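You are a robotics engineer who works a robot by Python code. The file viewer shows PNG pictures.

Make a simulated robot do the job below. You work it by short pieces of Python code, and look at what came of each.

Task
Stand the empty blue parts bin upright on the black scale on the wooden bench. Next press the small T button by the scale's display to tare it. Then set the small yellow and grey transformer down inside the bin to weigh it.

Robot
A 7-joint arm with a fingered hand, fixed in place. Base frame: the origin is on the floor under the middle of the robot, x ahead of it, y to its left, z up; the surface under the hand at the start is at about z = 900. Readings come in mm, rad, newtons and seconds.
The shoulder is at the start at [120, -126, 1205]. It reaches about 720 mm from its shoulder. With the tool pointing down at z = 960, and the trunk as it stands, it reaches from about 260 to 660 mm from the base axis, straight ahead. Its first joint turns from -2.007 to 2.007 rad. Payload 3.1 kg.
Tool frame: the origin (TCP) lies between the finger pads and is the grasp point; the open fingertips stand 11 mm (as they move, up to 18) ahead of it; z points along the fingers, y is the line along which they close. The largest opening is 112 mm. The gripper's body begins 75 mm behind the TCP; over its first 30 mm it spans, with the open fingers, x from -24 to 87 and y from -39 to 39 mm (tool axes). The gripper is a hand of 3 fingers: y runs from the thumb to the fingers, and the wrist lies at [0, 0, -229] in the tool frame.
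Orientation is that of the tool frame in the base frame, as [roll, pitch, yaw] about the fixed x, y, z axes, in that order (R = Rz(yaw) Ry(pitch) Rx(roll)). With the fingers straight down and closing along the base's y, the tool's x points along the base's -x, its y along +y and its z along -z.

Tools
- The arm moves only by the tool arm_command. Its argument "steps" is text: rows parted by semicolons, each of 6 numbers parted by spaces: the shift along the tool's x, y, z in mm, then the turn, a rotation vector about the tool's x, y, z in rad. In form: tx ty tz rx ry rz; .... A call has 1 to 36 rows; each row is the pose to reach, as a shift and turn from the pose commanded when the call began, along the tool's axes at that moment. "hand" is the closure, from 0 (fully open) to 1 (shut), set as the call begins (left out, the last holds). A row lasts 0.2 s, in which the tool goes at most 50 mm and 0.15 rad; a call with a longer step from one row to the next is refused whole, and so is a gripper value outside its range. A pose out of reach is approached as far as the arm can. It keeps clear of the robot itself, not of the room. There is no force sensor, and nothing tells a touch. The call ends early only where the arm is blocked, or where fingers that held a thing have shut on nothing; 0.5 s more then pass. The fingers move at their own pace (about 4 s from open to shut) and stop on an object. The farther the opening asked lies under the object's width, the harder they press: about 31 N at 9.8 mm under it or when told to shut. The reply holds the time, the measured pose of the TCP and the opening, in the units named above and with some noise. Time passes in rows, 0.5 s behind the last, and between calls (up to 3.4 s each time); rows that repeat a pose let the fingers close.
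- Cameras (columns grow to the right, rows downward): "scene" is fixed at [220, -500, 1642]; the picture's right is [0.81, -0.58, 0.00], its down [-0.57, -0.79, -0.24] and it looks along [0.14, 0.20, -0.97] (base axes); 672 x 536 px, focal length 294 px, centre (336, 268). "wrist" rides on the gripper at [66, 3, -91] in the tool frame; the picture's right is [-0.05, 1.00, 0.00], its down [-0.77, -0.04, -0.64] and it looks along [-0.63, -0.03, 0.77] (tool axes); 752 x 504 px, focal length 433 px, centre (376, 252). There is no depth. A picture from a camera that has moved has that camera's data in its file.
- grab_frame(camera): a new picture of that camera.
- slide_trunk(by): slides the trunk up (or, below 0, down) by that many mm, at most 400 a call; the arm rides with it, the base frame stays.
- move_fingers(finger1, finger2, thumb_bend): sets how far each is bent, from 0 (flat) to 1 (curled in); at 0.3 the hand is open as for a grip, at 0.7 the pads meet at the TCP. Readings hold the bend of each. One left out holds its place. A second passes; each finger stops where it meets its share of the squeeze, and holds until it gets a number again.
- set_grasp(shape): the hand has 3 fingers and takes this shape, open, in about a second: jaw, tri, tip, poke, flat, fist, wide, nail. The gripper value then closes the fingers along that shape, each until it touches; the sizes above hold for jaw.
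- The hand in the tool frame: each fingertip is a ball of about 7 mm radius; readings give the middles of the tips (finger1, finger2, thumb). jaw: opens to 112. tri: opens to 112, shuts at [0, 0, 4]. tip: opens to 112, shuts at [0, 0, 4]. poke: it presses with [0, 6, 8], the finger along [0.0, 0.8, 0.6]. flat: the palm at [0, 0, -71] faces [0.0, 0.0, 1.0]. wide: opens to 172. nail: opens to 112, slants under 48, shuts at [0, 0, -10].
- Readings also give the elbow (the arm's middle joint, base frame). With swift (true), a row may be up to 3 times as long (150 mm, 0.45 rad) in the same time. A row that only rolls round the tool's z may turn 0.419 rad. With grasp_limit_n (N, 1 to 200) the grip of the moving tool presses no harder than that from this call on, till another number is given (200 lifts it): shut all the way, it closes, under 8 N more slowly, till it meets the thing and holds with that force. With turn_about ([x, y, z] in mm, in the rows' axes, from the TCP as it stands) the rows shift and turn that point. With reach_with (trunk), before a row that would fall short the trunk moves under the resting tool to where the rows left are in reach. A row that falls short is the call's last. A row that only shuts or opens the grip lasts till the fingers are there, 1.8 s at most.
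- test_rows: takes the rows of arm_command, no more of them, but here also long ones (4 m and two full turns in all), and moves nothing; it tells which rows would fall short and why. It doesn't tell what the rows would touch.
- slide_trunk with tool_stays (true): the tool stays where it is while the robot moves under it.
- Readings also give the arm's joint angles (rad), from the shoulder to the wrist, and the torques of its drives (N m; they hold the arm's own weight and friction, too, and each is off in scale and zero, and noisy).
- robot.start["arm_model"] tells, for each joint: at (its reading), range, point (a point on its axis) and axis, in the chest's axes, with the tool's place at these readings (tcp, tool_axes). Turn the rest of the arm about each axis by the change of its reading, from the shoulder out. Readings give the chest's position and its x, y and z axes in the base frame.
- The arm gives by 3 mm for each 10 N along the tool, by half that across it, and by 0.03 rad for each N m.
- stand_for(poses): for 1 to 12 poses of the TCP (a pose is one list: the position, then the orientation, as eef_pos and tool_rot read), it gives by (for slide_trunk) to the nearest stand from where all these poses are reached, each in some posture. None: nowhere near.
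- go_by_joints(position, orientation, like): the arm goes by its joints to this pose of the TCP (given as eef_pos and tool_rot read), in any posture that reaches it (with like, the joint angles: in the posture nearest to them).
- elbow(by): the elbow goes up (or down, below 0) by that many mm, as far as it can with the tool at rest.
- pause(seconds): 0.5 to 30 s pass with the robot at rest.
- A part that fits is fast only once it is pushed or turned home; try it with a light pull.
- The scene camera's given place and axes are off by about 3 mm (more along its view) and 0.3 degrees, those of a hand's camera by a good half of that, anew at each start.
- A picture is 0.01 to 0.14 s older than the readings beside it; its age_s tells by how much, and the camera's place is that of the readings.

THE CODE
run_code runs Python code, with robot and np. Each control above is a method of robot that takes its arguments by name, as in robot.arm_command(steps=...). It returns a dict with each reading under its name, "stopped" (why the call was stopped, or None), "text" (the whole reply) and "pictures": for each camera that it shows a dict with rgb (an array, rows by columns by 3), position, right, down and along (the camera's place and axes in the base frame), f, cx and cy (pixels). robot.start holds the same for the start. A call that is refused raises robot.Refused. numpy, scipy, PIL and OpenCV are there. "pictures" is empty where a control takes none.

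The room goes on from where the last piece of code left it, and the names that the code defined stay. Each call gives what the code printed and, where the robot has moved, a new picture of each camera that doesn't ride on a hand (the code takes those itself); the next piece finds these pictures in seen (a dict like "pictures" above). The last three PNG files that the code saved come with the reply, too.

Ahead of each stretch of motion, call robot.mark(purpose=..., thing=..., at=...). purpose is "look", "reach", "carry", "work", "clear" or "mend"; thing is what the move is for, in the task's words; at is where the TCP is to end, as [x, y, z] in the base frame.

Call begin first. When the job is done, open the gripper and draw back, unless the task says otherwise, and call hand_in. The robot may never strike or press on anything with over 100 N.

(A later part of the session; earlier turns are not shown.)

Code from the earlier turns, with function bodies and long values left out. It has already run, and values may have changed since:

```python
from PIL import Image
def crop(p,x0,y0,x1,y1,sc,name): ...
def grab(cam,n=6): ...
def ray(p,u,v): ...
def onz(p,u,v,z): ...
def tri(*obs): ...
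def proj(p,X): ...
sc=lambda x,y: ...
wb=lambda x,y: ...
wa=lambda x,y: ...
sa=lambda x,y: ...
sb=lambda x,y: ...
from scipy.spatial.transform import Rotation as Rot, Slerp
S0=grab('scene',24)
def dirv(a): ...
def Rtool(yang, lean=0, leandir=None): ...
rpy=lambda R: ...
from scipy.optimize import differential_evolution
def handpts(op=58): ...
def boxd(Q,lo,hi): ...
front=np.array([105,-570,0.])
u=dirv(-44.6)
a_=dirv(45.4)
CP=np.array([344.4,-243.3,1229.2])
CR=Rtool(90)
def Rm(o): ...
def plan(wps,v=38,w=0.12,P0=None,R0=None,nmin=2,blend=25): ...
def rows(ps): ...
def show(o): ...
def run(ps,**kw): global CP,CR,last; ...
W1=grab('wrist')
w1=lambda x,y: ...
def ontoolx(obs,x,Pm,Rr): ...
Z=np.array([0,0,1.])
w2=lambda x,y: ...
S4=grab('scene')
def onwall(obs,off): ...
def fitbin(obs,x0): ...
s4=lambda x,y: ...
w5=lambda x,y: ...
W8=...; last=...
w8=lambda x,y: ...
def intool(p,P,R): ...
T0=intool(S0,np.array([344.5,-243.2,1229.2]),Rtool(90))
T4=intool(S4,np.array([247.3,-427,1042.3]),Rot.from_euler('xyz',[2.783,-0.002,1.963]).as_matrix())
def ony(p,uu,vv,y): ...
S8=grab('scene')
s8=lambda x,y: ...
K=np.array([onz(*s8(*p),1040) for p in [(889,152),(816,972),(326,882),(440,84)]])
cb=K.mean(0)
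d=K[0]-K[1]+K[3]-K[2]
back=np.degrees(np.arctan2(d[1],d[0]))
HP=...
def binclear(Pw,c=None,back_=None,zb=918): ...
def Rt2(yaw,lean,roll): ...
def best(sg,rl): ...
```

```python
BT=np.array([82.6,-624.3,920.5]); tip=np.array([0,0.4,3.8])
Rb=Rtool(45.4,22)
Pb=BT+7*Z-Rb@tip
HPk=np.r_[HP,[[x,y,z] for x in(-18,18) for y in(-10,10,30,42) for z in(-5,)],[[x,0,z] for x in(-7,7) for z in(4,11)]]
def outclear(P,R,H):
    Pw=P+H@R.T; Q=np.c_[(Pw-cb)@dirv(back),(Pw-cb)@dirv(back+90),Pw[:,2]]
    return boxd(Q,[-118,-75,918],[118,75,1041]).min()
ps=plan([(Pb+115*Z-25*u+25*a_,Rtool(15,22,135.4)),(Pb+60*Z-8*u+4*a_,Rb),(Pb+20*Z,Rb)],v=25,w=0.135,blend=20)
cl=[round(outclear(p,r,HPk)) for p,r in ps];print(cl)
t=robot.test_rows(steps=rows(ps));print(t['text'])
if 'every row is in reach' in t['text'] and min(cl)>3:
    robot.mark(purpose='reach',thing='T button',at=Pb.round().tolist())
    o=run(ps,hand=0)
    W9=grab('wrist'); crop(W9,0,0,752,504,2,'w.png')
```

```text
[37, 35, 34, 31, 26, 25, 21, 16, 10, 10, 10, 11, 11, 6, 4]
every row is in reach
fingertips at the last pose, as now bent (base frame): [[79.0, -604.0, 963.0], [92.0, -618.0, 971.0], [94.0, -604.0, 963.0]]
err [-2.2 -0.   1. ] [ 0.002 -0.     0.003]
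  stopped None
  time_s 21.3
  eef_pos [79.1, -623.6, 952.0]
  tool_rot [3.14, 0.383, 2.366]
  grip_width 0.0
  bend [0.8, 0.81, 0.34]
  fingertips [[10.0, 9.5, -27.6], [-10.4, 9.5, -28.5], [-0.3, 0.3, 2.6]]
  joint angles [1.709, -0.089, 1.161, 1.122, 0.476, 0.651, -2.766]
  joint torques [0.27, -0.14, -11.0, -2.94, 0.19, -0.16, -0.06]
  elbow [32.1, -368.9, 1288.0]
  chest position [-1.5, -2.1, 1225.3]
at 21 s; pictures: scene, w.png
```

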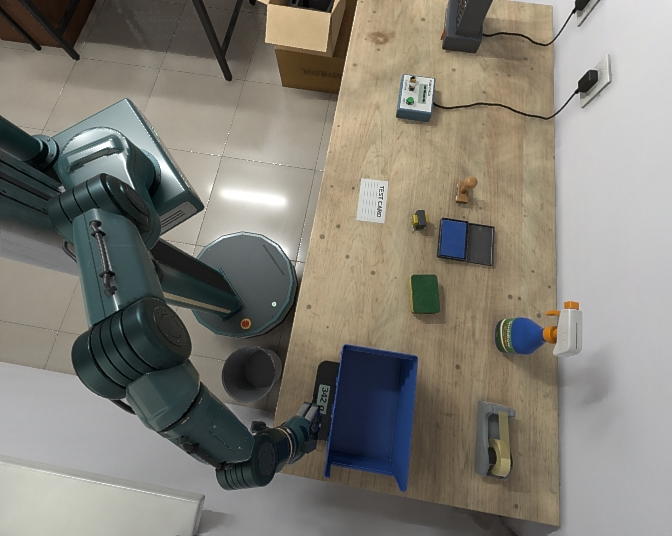

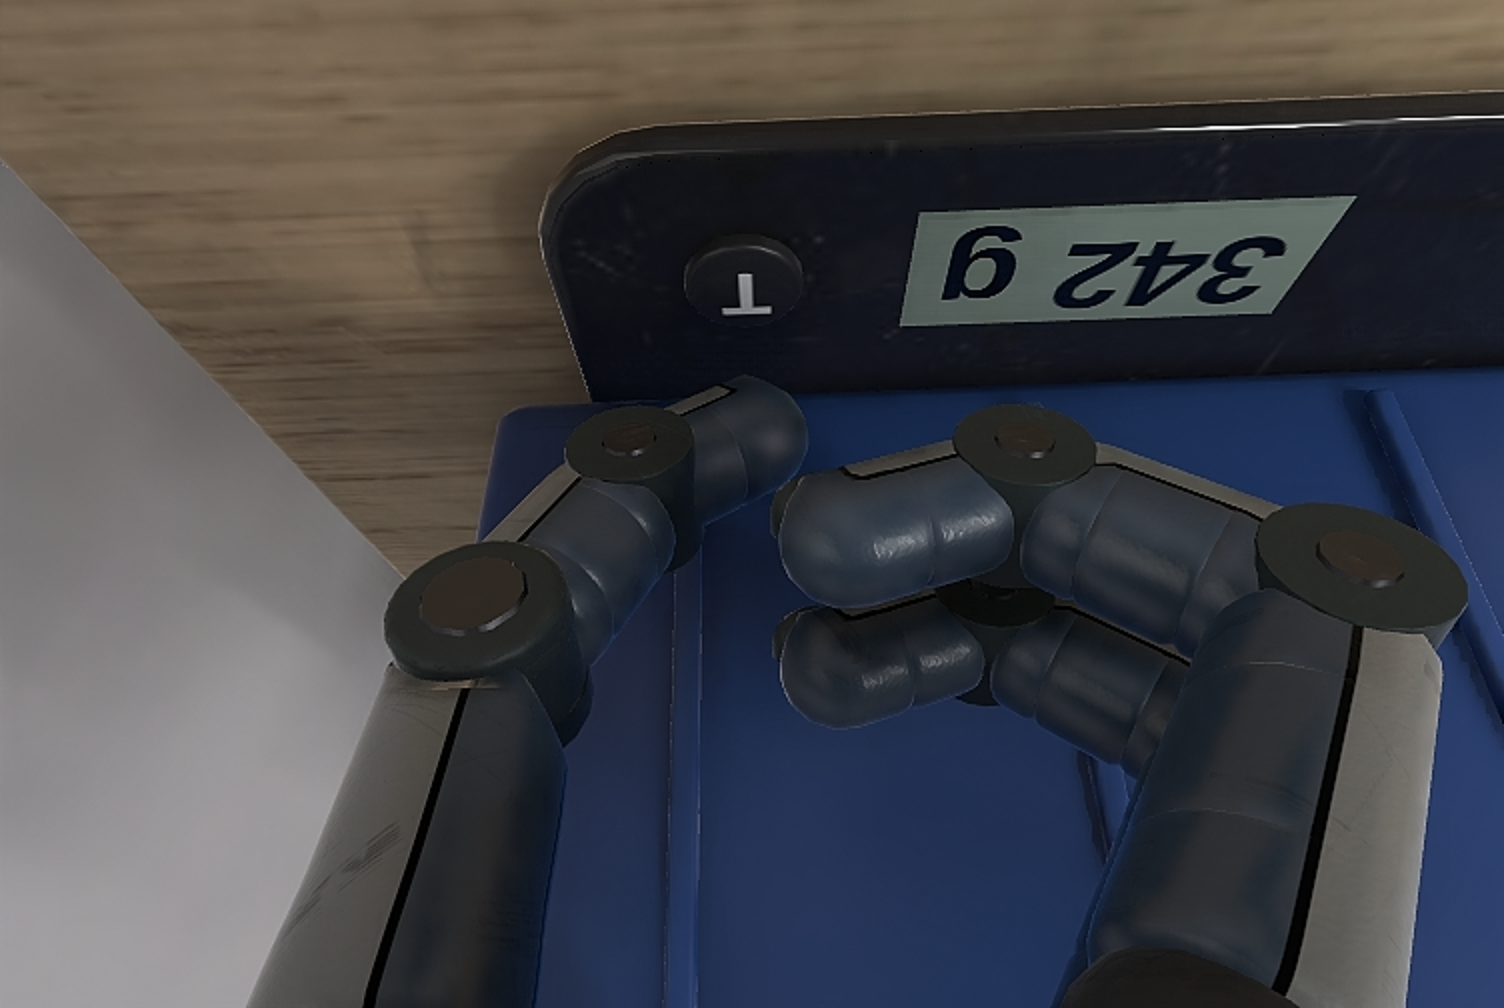

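```python
w9=lambda x,y:(W9,x/2,y/2)
# T stem foot, and T bar middle
print(tri(w9(745,274),(W8,240+330/10,130+530/10),(W1,15+281/6,85+632/6)))
print(tri(w9(746,312),(W8,240+455/10,130+503/10),(W1,15+340/6,85+679/6)))
print('disp',tri(w9(919,212),w8(503,297),w1(154,336),w5(456,491)),tri(w9(1358,196),w8(452,78),w1(279,275),w5(367,218)),tri(w9(901,326),w8(580,280),w1(212,384)))
print([onz(*w9(744,287),z).round(1) for z in (919,920,921)])
P9,R9=np.array(last['eef_pos']),Rm(last)
print('tip',P9+R9@last['fingertips'][2], W9['position']-R9@[66,3,-91]+R9@last['fingertips'][2])
```

```text
(array([  79.5, -622.3,  920.3]), [0.4, 1.0, 0.9])
(array([  85.1, -628.2,  920.4]), [0.4, 1.0, 0.9])
disp (array([  91.4, -599.4,  916.9]), [0.6, 1.0, 0.5, 0.7]) (array([ 134.2, -556.8,  917.3]), [0.5, 0.8, 0.6, 0.5]) (array([ 108.3, -616.2,  917.7]), [0.3, 1.1, 1.0])
[array([  82.1, -625.9,  919. ]), array([  81.4, -625.1,  920. ]), array([  80.6, -624.3,  921. ])]
tip [  80.20524644 -624.25781782  949.70093366] [  81.19899225 -623.36854075  948.25428466]
at 21 s; pictures: none, as the robot has not moved
```

```python
Ppre=CP.copy(); Pq=CP+[0.6,-1.0,-25]
robot.mark(purpose='work',thing='T button',at=Pq.round().tolist())
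o=run([(Pq+h*Z,CR) for h in (16,7,3,0)])
W10=grab('wrist'); crop(W10,0,0,752,504,2,'w.png')
```

```text
err [-1.6 -1.3  3.7] [-0.002 -0.     0.001]
  stopped None
  time_s 22.6
  eef_pos [80.3, -625.9, 929.7]
  tool_rot [-3.14, 0.386, 2.365]
  grip_width 0.0
  bend [0.8, 0.81, 0.35]
  fingertips [[10.0, 9.5, -27.6], [-10.4, 9.5, -28.5], [0.8, 0.5, 2.1]]
  joint angles [1.705, -0.086, 1.243, 1.058, 0.49, 0.632, -2.782]
  joint torques [-0.52, -0.25, -6.29, -0.73, -0.32, 0.68, -0.01]
  elbow [30.8, -373.3, 1271.4]
  chest position [-0.6, -2.6, 1226.0]
at 23 s; pictures: scene, w.png
```

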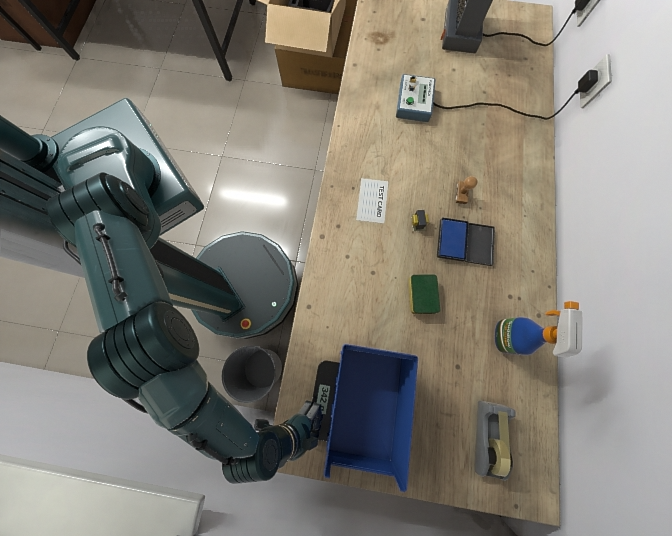

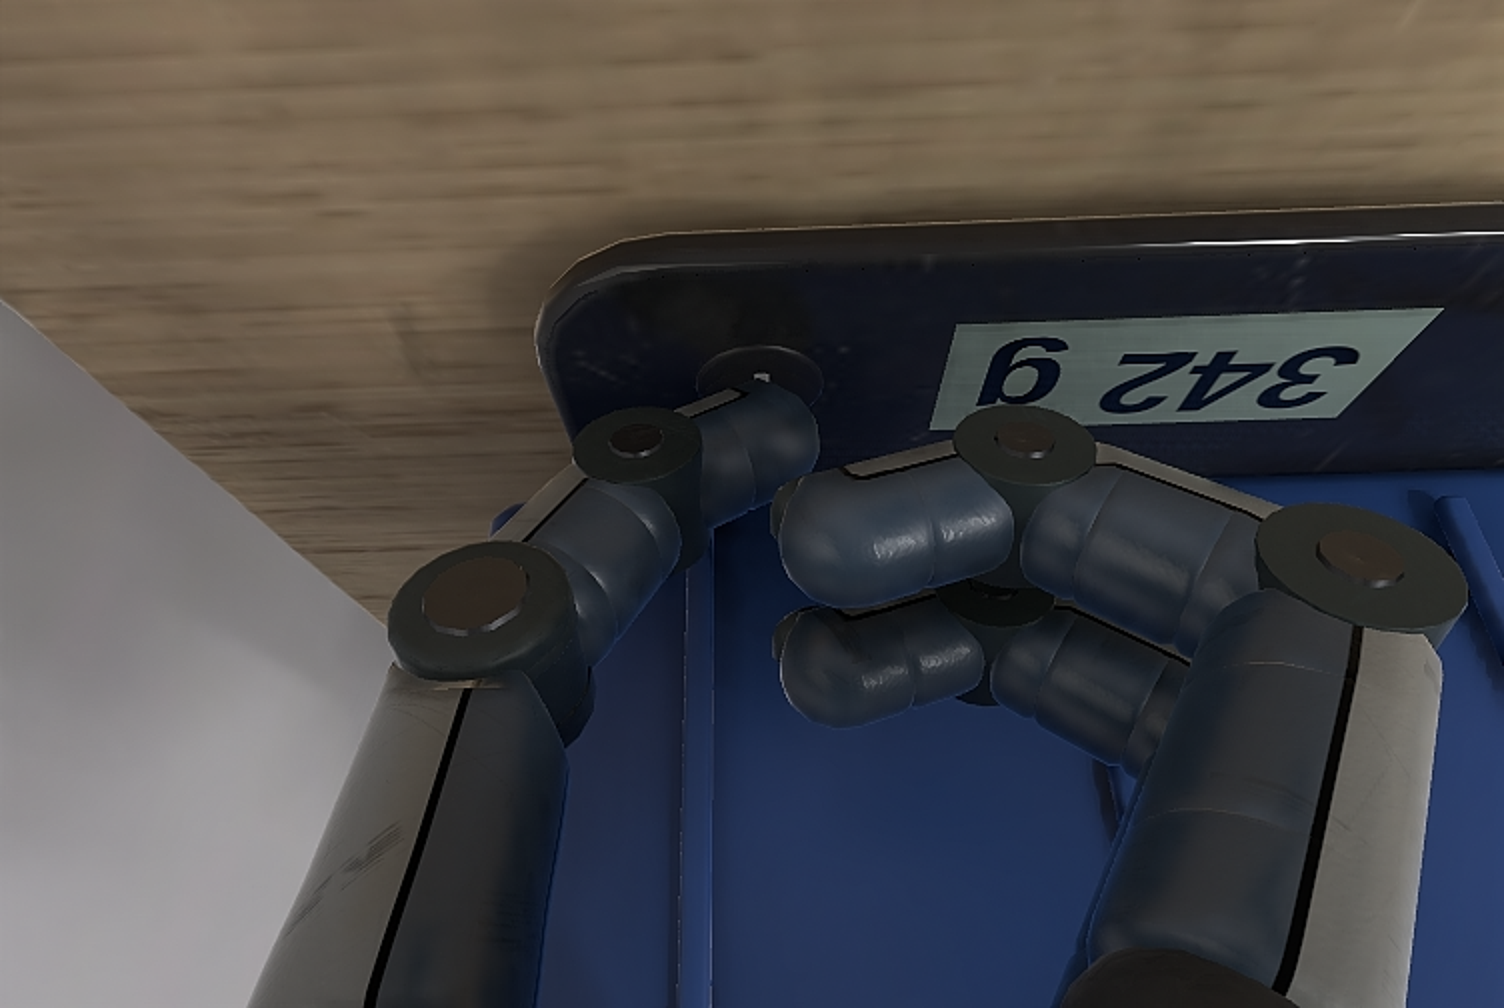

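```python
W10=grab('wrist',12)
def br(p,x0,y0,x1,y1,sc,g=4):
    im=np.clip((p['rgb'][y0:y1,x0:x1].astype(float)-8)*g,0,255).astype(np.uint8)
    return np.array(Image.fromarray(im).resize(((x1-x0)*sc,(y1-y0)*sc),Image.BICUBIC))
Image.fromarray(np.concatenate([br(W9,332,105,412,175,8),br(W10,340,160,420,230,8)],1)).save('a.png')
print('T foot',[proj(W10,[79.5,-622.3,z]).round(1) for z in(920.3,919.3,918.3)],proj(W10,[91.4,-599.4,916.9])*2,proj(W9,[91.4,-599.4,916.9])*2,proj(W9,[79.5,-622.3,920.3])*2)
crop(W10,0,0,752,504,1,'w.png')
```

```text
T foot [array([388.1, 190.2]), array([387.9, 187.1]), array([387.8, 184.1])] [969.77499334 314.50586083] [922.00678247 207.9020817 ] [747.75572667 272.50511589]
at 23 s; pictures: a.png, w.png
```

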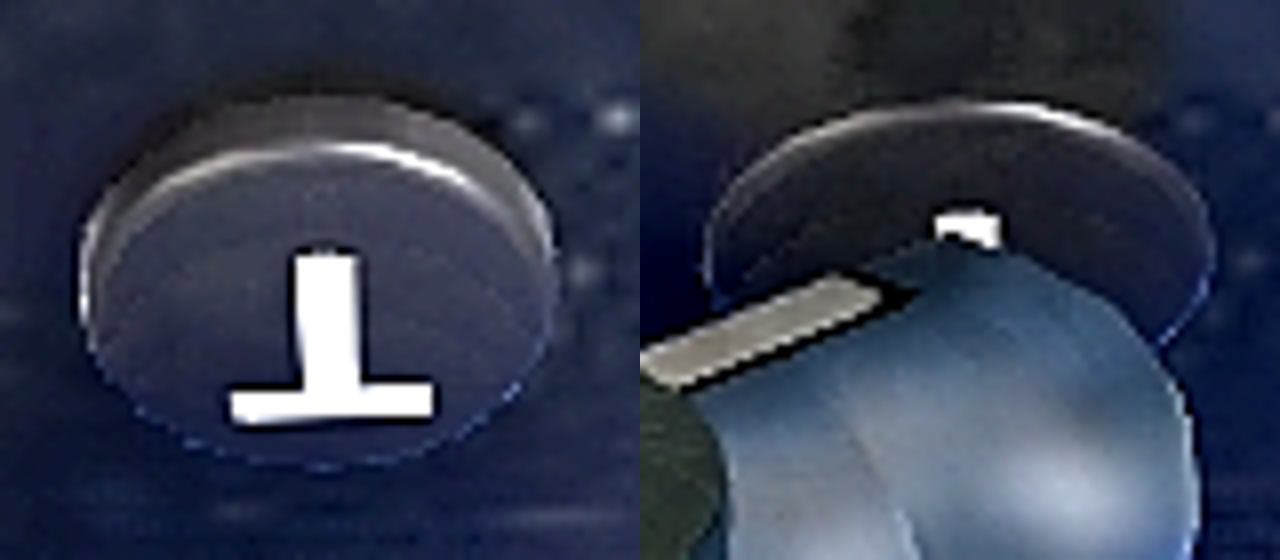

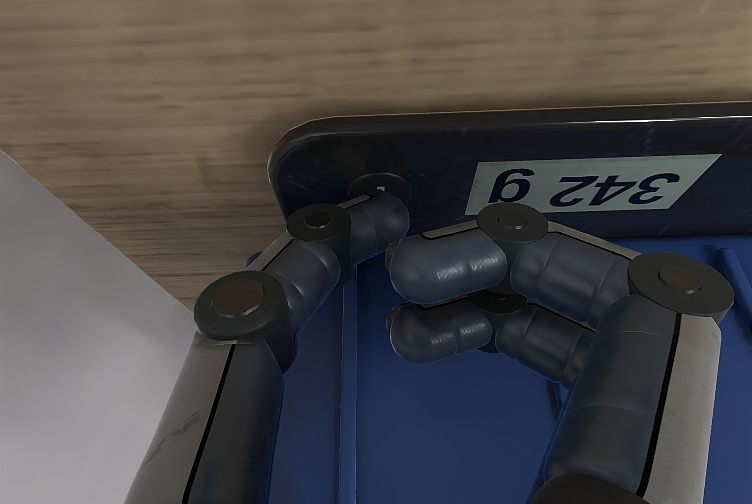

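```python
Pl=Pq+55*Z-8*u
robot.mark(purpose='clear',thing='T button',at=Pl.round().tolist())
o=run([(Pq+10*Z,CR),(Pq+28*Z-2*u,CR),(Pq+46*Z-6*u,CR),(Pl,CR)])
W11=grab('wrist'); crop(W11,0,0,752,504,1,'w.png')
```

```text
err [-0.5 -0.7  0.9] [0.    0.002 0.   ]
  stopped None
  time_s 23.9
  eef_pos [75.7, -619.7, 981.9]
  tool_rot [-3.14, 0.382, 2.364]
  grip_width 0.0
  bend [0.8, 0.81, 0.34]
  fingertips [[10.0, 9.5, -27.6], [-10.4, 9.5, -28.5], [0.7, -0.1, 3.5]]
  joint angles [1.71, -0.082, 1.056, 1.194, 0.459, 0.684, -2.752]
  joint torques [-0.2, 0.1, -10.43, -3.45, 0.1, -0.02, -0.03]
  elbow [26.0, -361.2, 1311.7]
  chest position [-0.9, -3.0, 1225.9]
at 24 s; pictures: scene, w.png
```

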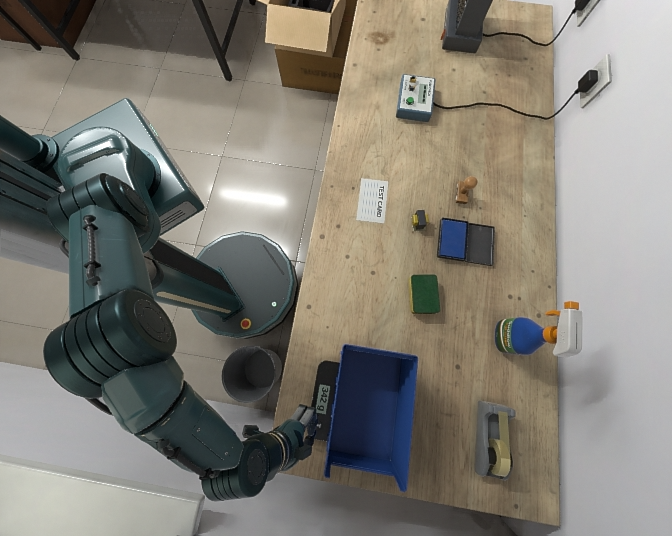

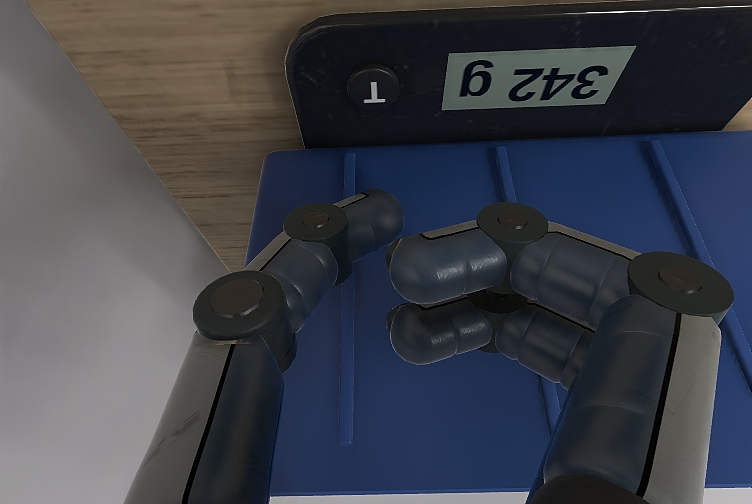

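```python
o=robot.pause(seconds=1.5)
W11=grab('wrist'); crop(W11,0,0,752,504,1,'w.png')
```

```text
at 25 s; pictures: scene, w.png
```

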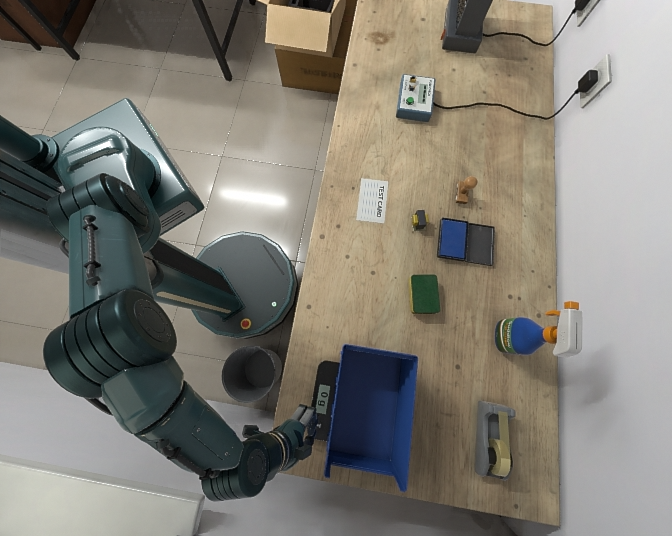

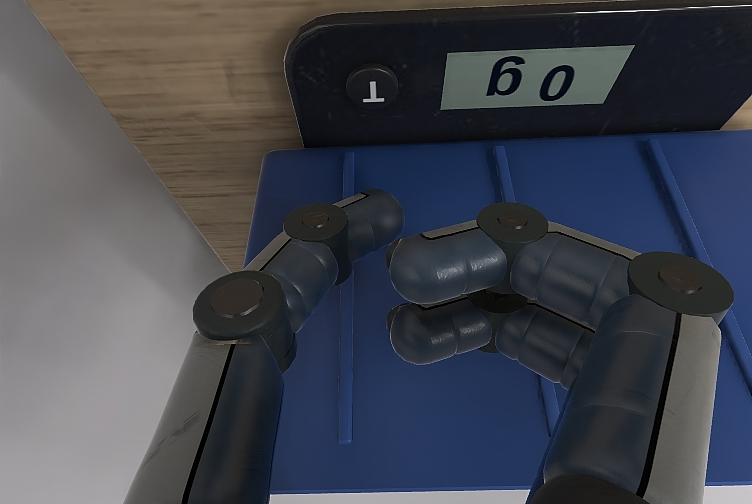

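```python
TC=np.array([584,-376,922.]); Rt=Rtool(-126,-21)
Ppre=TC-Rt@[0,0,65]
wps=[(Pl+85*Z-18*u+25*a_,Rtool(35,22,135.4)),((200,-490,1110),Rtool(-25,21,138)),((420,-385,1090),Rtool(-95,21,142)),(Ppre-Rt@[0,0,45],Rt),(Ppre,Rt)]
ps=plan(wps,v=40,w=0.14,blend=35)
cl=[round(outclear(p,r,HPk)) for p,r in ps];print(len(ps),cl)
t=robot.test_rows(steps=rows(ps));print(t['text'])
if 'every row is in reach' in t['text'] and min(cl)>8:
    robot.mark(purpose='reach',thing='yellow and grey transformer',at=TC.round().tolist())
    o=run(ps)
    if not o['stopped']:
        o=robot.set_grasp(shape='jaw'); last=o; show(o)
    W12=grab('wrist'); crop(W12,0,0,752,504,2,'w.png')
```

```text
25 [13, 18, 29, 38, 43, 49, 52, 56, 60, 64, 63, 64, 75, 89, 101, 116, 133, 152, 171, 190, 212, 238, 263, 277, 278]
every row is in reach
fingertips at the last pose, as now bent (base frame): [[558.0, -370.0, 1013.0], [544.0, -358.0, 1006.0], [565.0, -363.0, 981.0]]
err [0.  2.9 0.9] [ 0.002 -0.     0.004]
  stopped None
  time_s 30.8
  eef_pos [565.2, -359.4, 983.6]
  tool_rot [-3.14, -0.366, -0.625]
  grip_width 0.0
  bend [0.8, 0.81, 0.34]
  fingertips [[10.0, 9.5, -27.6], [-10.4, 9.5, -28.5], [0.7, -0.1, 3.5]]
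  joint angles [0.349, 0.365, 0.984, 1.335, 0.079, 0.459, 1.417]
  joint torques [0.29, 0.06, -10.44, -3.43, 0.08, -0.29, -0.07]
  elbow [354.1, -190.5, 1326.7]
  chest position [2.1, -0.7, 1225.3]
  stopped None
  time_s 31.7
  eef_pos [565.2, -359.9, 983.9]
  tool_rot [-3.141, -0.366, -0.623]
  grip_width 109.4
  bend [0.33, 0.33, 0.31]
  fingertips [[9.7, 57.6, 5.6], [-10.2, 57.7, 4.4], [-0.2, -60.8, 3.7]]
  joint angles [0.351, 0.365, 0.984, 1.333, 0.079, 0.459, 1.414]
  joint torques [0.0, 0.05, -10.49, -3.21, -0.04, -0.28, -0.02]
  elbow [352.7, -189.2, 1329.5]
  chest position [2.1, -0.5, 1225.3]
at 32 s; pictures: scene, w.png
```

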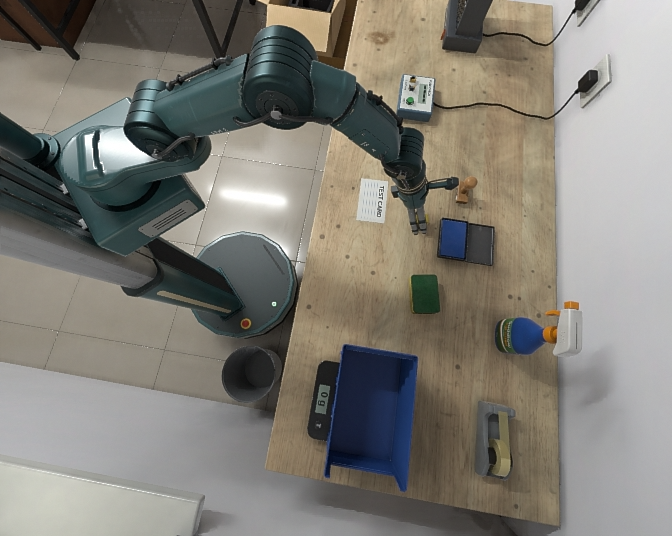

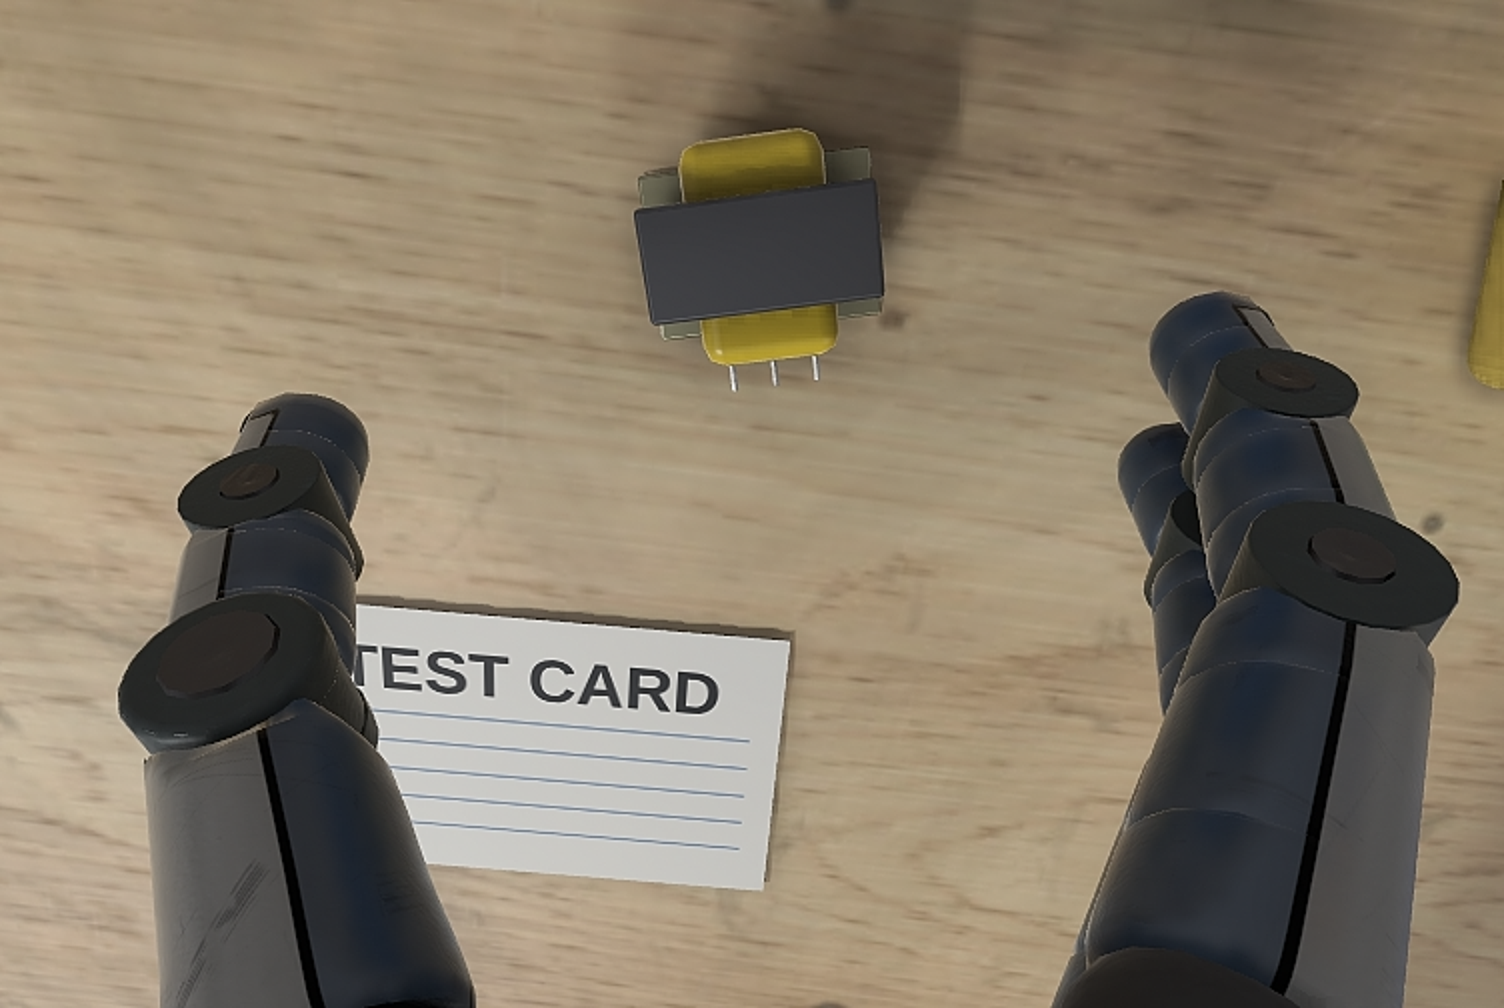

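```python
w12=lambda x,y:(W12,x/2,y/2)
T=[]
for a,b,c in [((722,452),(349,738),(651,325)),((796,452),(322,795),(634,209)),((808,598),(153,730),(876,179)),((736,600),(175,671),(885,296))]:
    r=tri(wb(*b),w12(*c));print(tri(sc(*a),wb(*b),w12(*c)),r);T.append(r[0])
zt=np.mean(T,0)[2]
T=np.array([onz(*w12(*c),zt) for c in [(651,325),(634,209),(876,179),(885,296)]]);print(T.round(1),T.mean(0))
d=T[2]+T[3]-T[0]-T[1];print(np.degrees(np.arctan2(d[1],d[0])),np.linalg.norm(d)/2,np.linalg.norm(T[0]-T[1]))
print('table',tri(wb(196,541),w12(891,319)),tri(wb(444,355),w12(790,641)),tri(wb(659,98),w12(764,890)),'plate',tri(wb(205,558),w12(882,312)),tri(wb(393,633),w12(661,339)))
print([onz(*w12(*c),902).round(1) for c in [(638,176),(870,147),(882,312),(661,339)]])
```

```text
(array([ 584.9, -353. ,  933.8]), [2.0, 1.2, 1.6]) (array([ 584. , -352.2,  933.7]), [0.9, 0.9])
(array([ 602.4, -363.3,  931.5]), [2.1, 0.5, 1.7]) (array([ 601.3, -362.2,  932.6]), [0.4, 0.4])
(array([ 579.6, -398.1,  932.2]), [0.5, 0.6, 0.2]) (array([ 579.5, -397.7,  933. ]), [0.2, 0.2])
(array([ 562.7, -388.1,  933.9]), [0.4, 0.3, 0.5]) (array([ 562.5, -388. ,  933.9]), [0.4, 0.4])
[[ 584.4 -351.4  933.3]
 [ 601.5 -361.9  933.3]
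 [ 579.5 -397.8  933.3]
 [ 562.5 -387.7  933.3]] [ 581.97862245 -374.70874546  933.3       ]
-121.2992302101256 42.261039190046354 20.04179211807523
table (array([ 552. , -388.3,  897.5]), [0.7, 0.7]) (array([ 504.4, -323.2,  901. ]), [0.2, 0.2]) (array([ 448.8, -271.8,  901.6]), [0.2, 0.2]) plate (array([ 555.1, -386.9,  899.9]), [0.1, 0.1]) (array([ 579.8, -346. ,  899.2]), [1.1, 1.1])
[array([ 608.8, -363.3,  902. ]), array([ 583.8, -404. ,  902. ]), array([ 555.5, -386.8,  902. ]), array([ 580.4, -345.6,  902. ])]
at 32 s; pictures: none, as the robot has not moved
```

```python
Rt=Rtool(-121.5,-21)
Pt=np.array([582.0,-374.7,921.5])-Rt@[0,-0.5,4.3]-np.array([0,1.8,1.0])
robot.mark(purpose='reach',thing='yellow and grey transformer',at=Pt.round().tolist())
ps=plan([(Pt,Rt)],v=15)
o=run(ps,hand=0.42)
W13=grab('wrist'); crop(W13,0,0,752,504,2,'w.png')
print([(np.array(o['eef_pos'])+Rm(o)@f).round(1) for f in o['fingertips']])
```

```text
err [-1.  -0.3  2.1] [-0.002 -0.002  0.003]
  stopped None
  time_s 34.1
  eef_pos [579.4, -376.4, 926.6]
  tool_rot [3.141, -0.369, -0.547]
  grip_width 64.9
  bend [0.47, 0.47, 0.47]
  fingertips [[10.2, 39.4, 3.4], [-9.6, 39.4, 4.1], [0.5, -39.5, 4.0]]
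  joint angles [0.433, 0.274, 1.232, 1.093, 0.129, 0.454, 1.307]
  joint torques [0.39, -0.14, -10.79, -3.38, 0.02, -0.23, -0.03]
  elbow [361.7, -208.0, 1272.7]
  chest position [2.1, -0.7, 1225.3]
[array([ 568.1, -415.6,  927.1]), array([ 552.5, -406.2,  919.3]), array([ 601.6, -343.7,  923. ])]
at 34 s; pictures: scene, w.png
```

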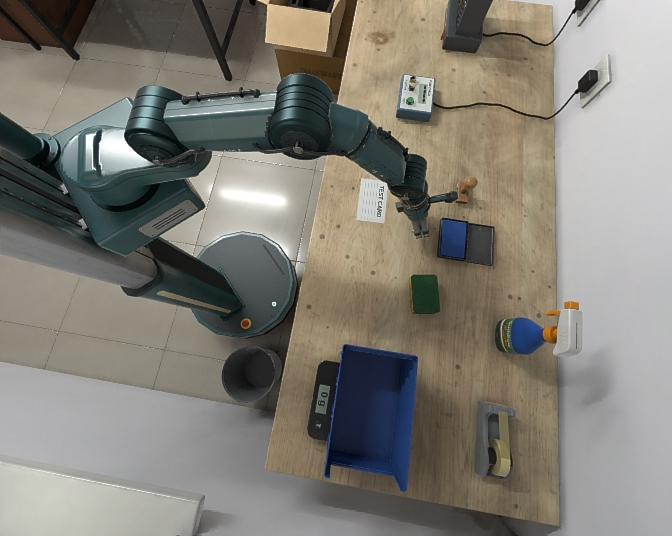

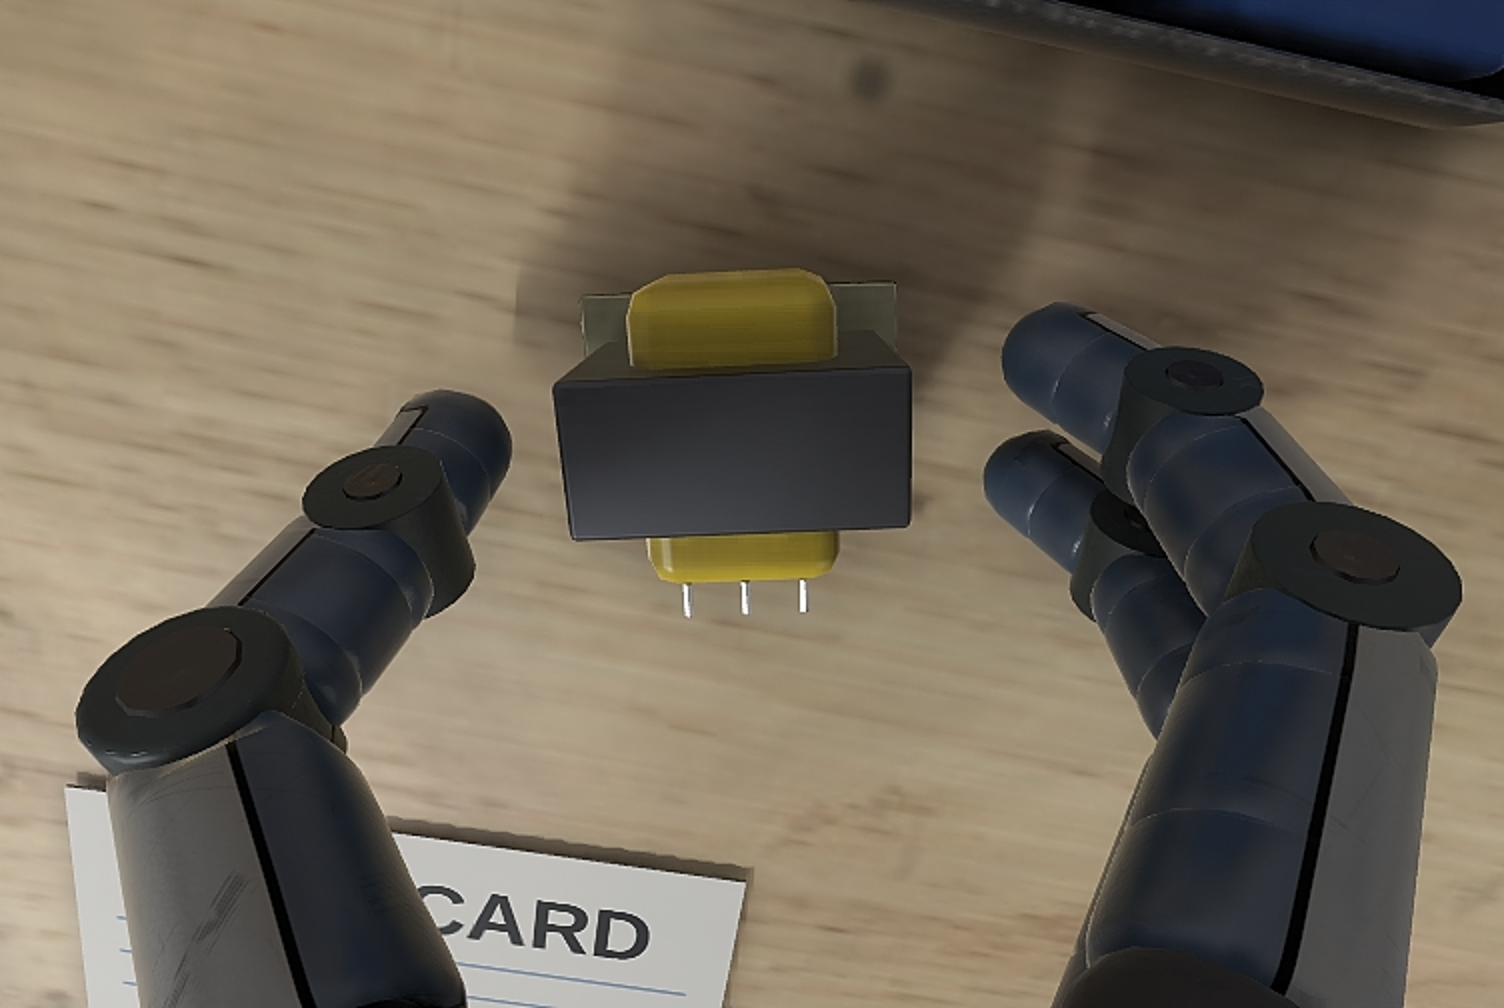

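```python
w13=lambda x,y:(W13,x/2,y/2)
T=np.array([tri(w12(*a),w13(*c),wb(*b))[0] for a,b,c in [((651,325),(349,738),(570,542)),((634,209),(322,795),(553,383)),((876,179),(153,730),(912,367)),((885,296),(175,671),(912,528))]]);print(T,T.mean(0))
Pt=CP+[1.2,2.0,-1.5]
o=run([(Pt,Rt),(Pt,Rt)],hand=1.0,grasp_limit_n=22)
W14=grab('wrist'); crop(W14,0,0,752,504,2,'w.png')
Pgr,Rgr=np.array(o['eef_pos']),Rm(o)
```

```text
[[ 584.  -351.9  934.1]
 [ 601.2 -362.   933. ]
 [ 579.4 -397.9  933.1]
 [ 562.4 -388.   934.1]] [ 581.75  -374.95   933.575]
err [-0.3 -0.6  1.7] [-0.002 -0.002  0.003]
  stopped None
  time_s 34.9
  eef_pos [581.3, -374.7, 924.7]
  tool_rot [3.141, -0.369, -0.547]
  grip_width 49.3
  bend [0.53, 0.53, 0.52]
  fingertips [[10.1, 31.1, 3.9], [-10.3, 31.3, 4.0], [0.2, -33.2, 4.3]]
  joint angles [0.428, 0.274, 1.236, 1.093, 0.126, 0.45, 1.314]
  joint torques [0.18, 0.05, -11.14, -3.22, 0.01, -0.29, -0.04]
  elbow [366.9, -206.6, 1273.2]
  chest position [2.1, -0.7, 1225.3]
at 35 s; pictures: scene, w.png
```

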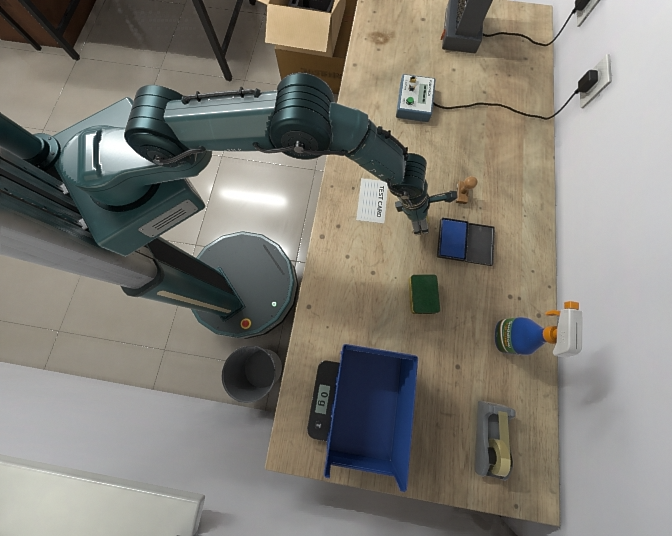

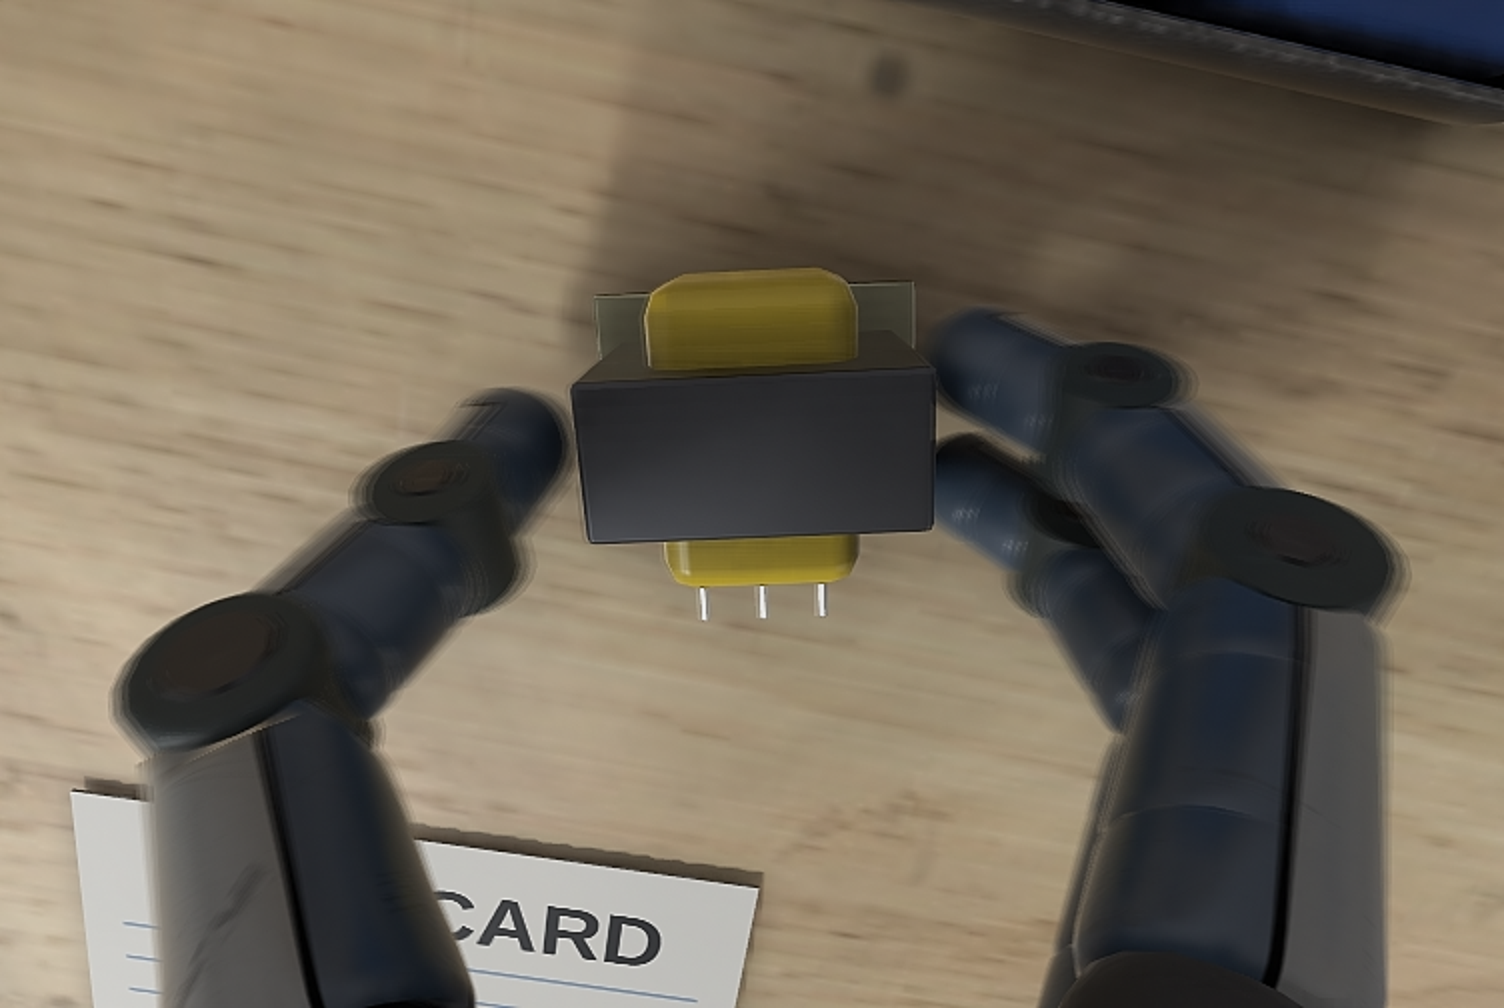

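```python
o=run([(Pt,Rt)],hand=1.0)
W14=grab('wrist'); crop(W14,0,0,752,504,2,'w.png')
Pgr,Rgr=np.array(o['eef_pos']),Rm(o)
```

```text
err [-0.3 -0.8  1.2] [-0.002 -0.002  0.003]
  stopped None
  time_s 35.9
  eef_pos [581.3, -374.9, 924.2]
  tool_rot [3.141, -0.369, -0.547]
  grip_width 36.9
  bend [0.57, 0.57, 0.57]
  fingertips [[10.3, 25.1, 3.9], [-9.9, 25.0, 4.1], [-0.2, -26.1, 2.4]]
  joint angles [0.428, 0.274, 1.237, 1.093, 0.126, 0.45, 1.314]
  joint torques [0.17, 0.18, -11.76, -3.17, 0.02, -0.37, -0.06]
  elbow [366.9, -206.6, 1273.2]
  chest position [2.4, -0.9, 1225.2]
at 36 s; pictures: scene, w.png
```

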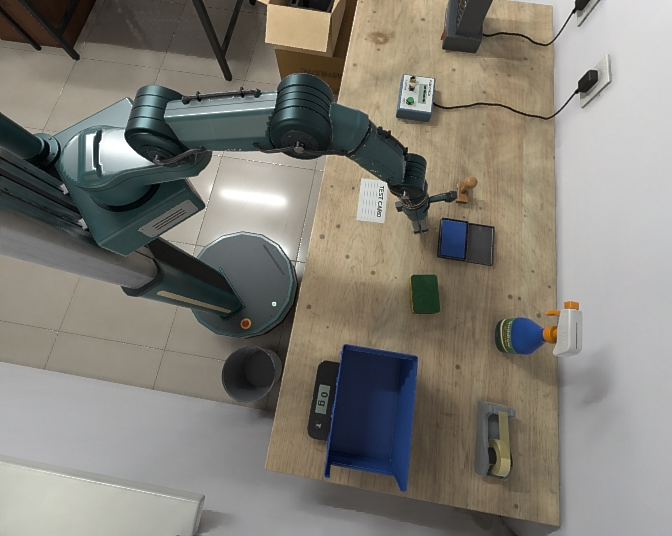

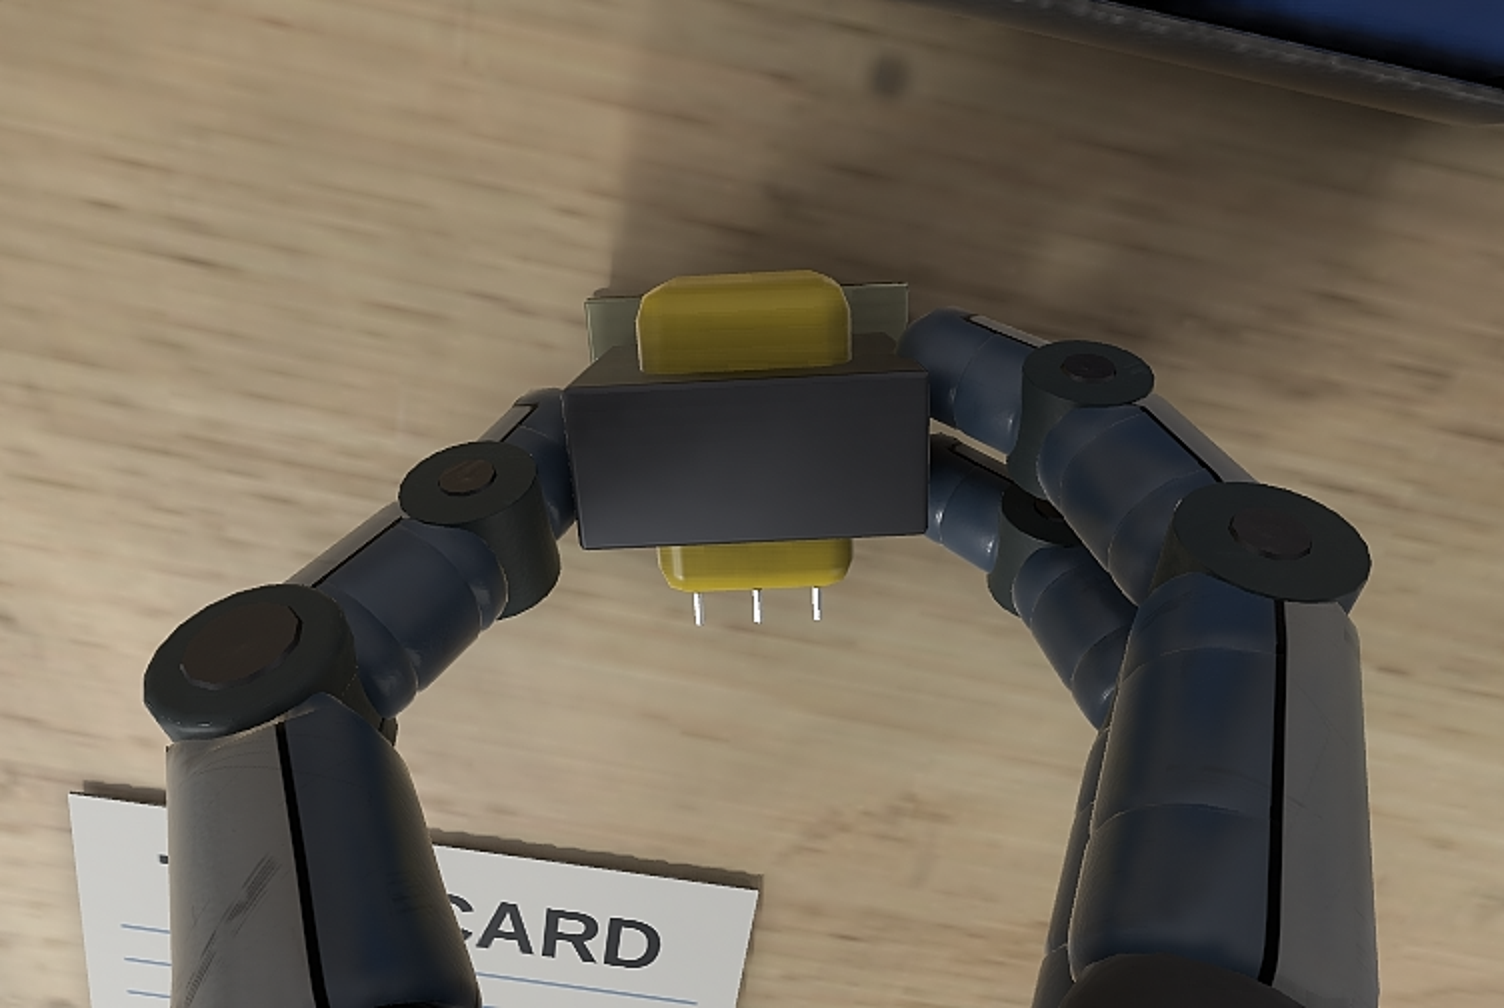

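```python
TRp=np.array([Rgr.T@(np.array([582,-374.7,0])+x*dirv(-31.5)+y*dirv(-121.5)+z*Z-Pgr) for x in(-25,20) for y in(-24,24) for z in(899,933)])
HPt=np.r_[HP,TRp]
def wrad(P,R):
    wr=P+R@[0,0,-229]; return 140+np.hypot(np.hypot(wr[0]-60,wr[1]+1)-140,wr[2]-1225)
def f(v):
    R=Rtool(v[2],-21);P=np.array([cb[0]+v[0],cb[1]+v[1],946])
    return -binclear(P+HPt@R.T)+3*max(0,wrad(P,R)-594)
r=differential_evolution(f,[(-60,60),(-60,60),(120,240)],seed=1,maxiter=80,popsize=12,polish=False);print(r.x,-r.fun)
Rd=Rtool(r.x[2],-21);Pd=np.array([cb[0]+r.x[0],cb[1]+r.x[1],946])
Pa=Pd+150*Z+22*dirv(75)
print([(round(binclear(P+HPt@Rd.T),1),round(wrad(P,Rd))) for P in np.linspace(Pa,Pd,9)])
wps=[(CP+[-8,0,60],Rt),((440,-480,1090),Rtool(-143,-21)),((310,-575,1105),Rtool(-162,-21)),(Pa,Rd)]
ps=plan(wps,v=32,w=0.1,blend=35)
print(len(ps),[round(outclear(p,r_,HPt)) for p,r_ in ps])
print(robot.test_rows(steps=rows(ps+[(P,Rd) for P in np.linspace(Pa,Pd-4*Z,8)[1:]]))['text'])
```

```text
[ 17.51850327   1.2965256  185.34932148] 12.388487202215712
[(np.float64(48.0), 573), (np.float64(37.2), 572), (np.float64(30.0), 572), (np.float64(19.6), 572), (np.float64(15.8), 574), (np.float64(12.1), 576), (np.float64(12.2), 579), (np.float64(12.3), 583), (np.float64(12.4), 588)]
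18 [278, 272, 258, 236, 213, 188, 165, 145, 125, 103, 79, 58, 40, 37, 36, 34, 31, 30]
every row is in reach
fingertips at the last pose, as now bent (base frame): [[193.0, -660.0, 943.0], [191.0, -641.0, 936.0], [243.0, -645.0, 940.0]]
at 36 s; pictures: scene
```

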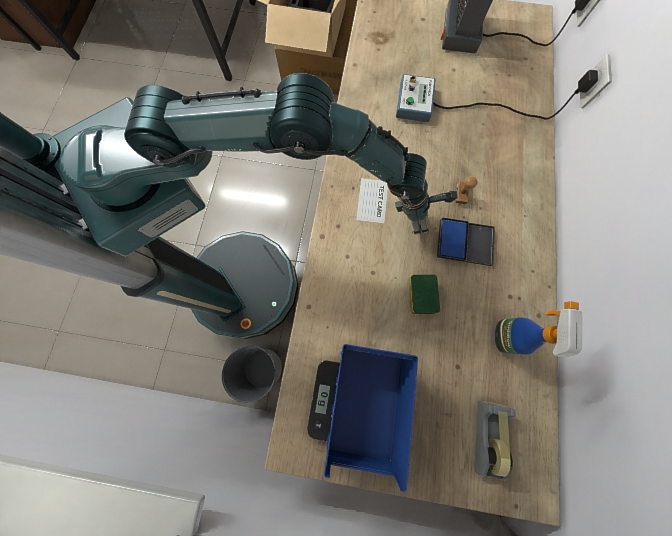

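```python
robot.mark(purpose='carry',thing='yellow and grey transformer',at=Pd.round().tolist())
o=run([(CP+5*Z,Rt)]+ps)
W15=grab('wrist'); crop(W15,0,0,752,504,2,'w.png')
S15=grab('scene'); crop(S15,270,330,450,500,6,'a.png')
```

```text
err [-0.1 -0.3  2.3] [0.004 0.003 0.005]
  stopped None
  time_s 40.2
  eef_pos [222.7, -625.6, 1098.3]
  tool_rot [3.139, -0.362, -1.472]
  grip_width 36.9
  bend [0.57, 0.57, 0.57]
  fingertips [[10.3, 25.1, 3.9], [-9.9, 25.0, 4.1], [0.4, -24.4, 3.2]]
  joint angles [0.906, 0.508, 0.932, 0.897, -0.028, 0.946, 1.641]
  joint torques [0.2, 0.22, -11.53, -4.29, -0.1, -0.54, -0.08]
  elbow [176.8, -317.6, 1337.7]
  chest position [0.3, -2.1, 1225.0]
at 40 s; pictures: scene, w.png, a.png
```

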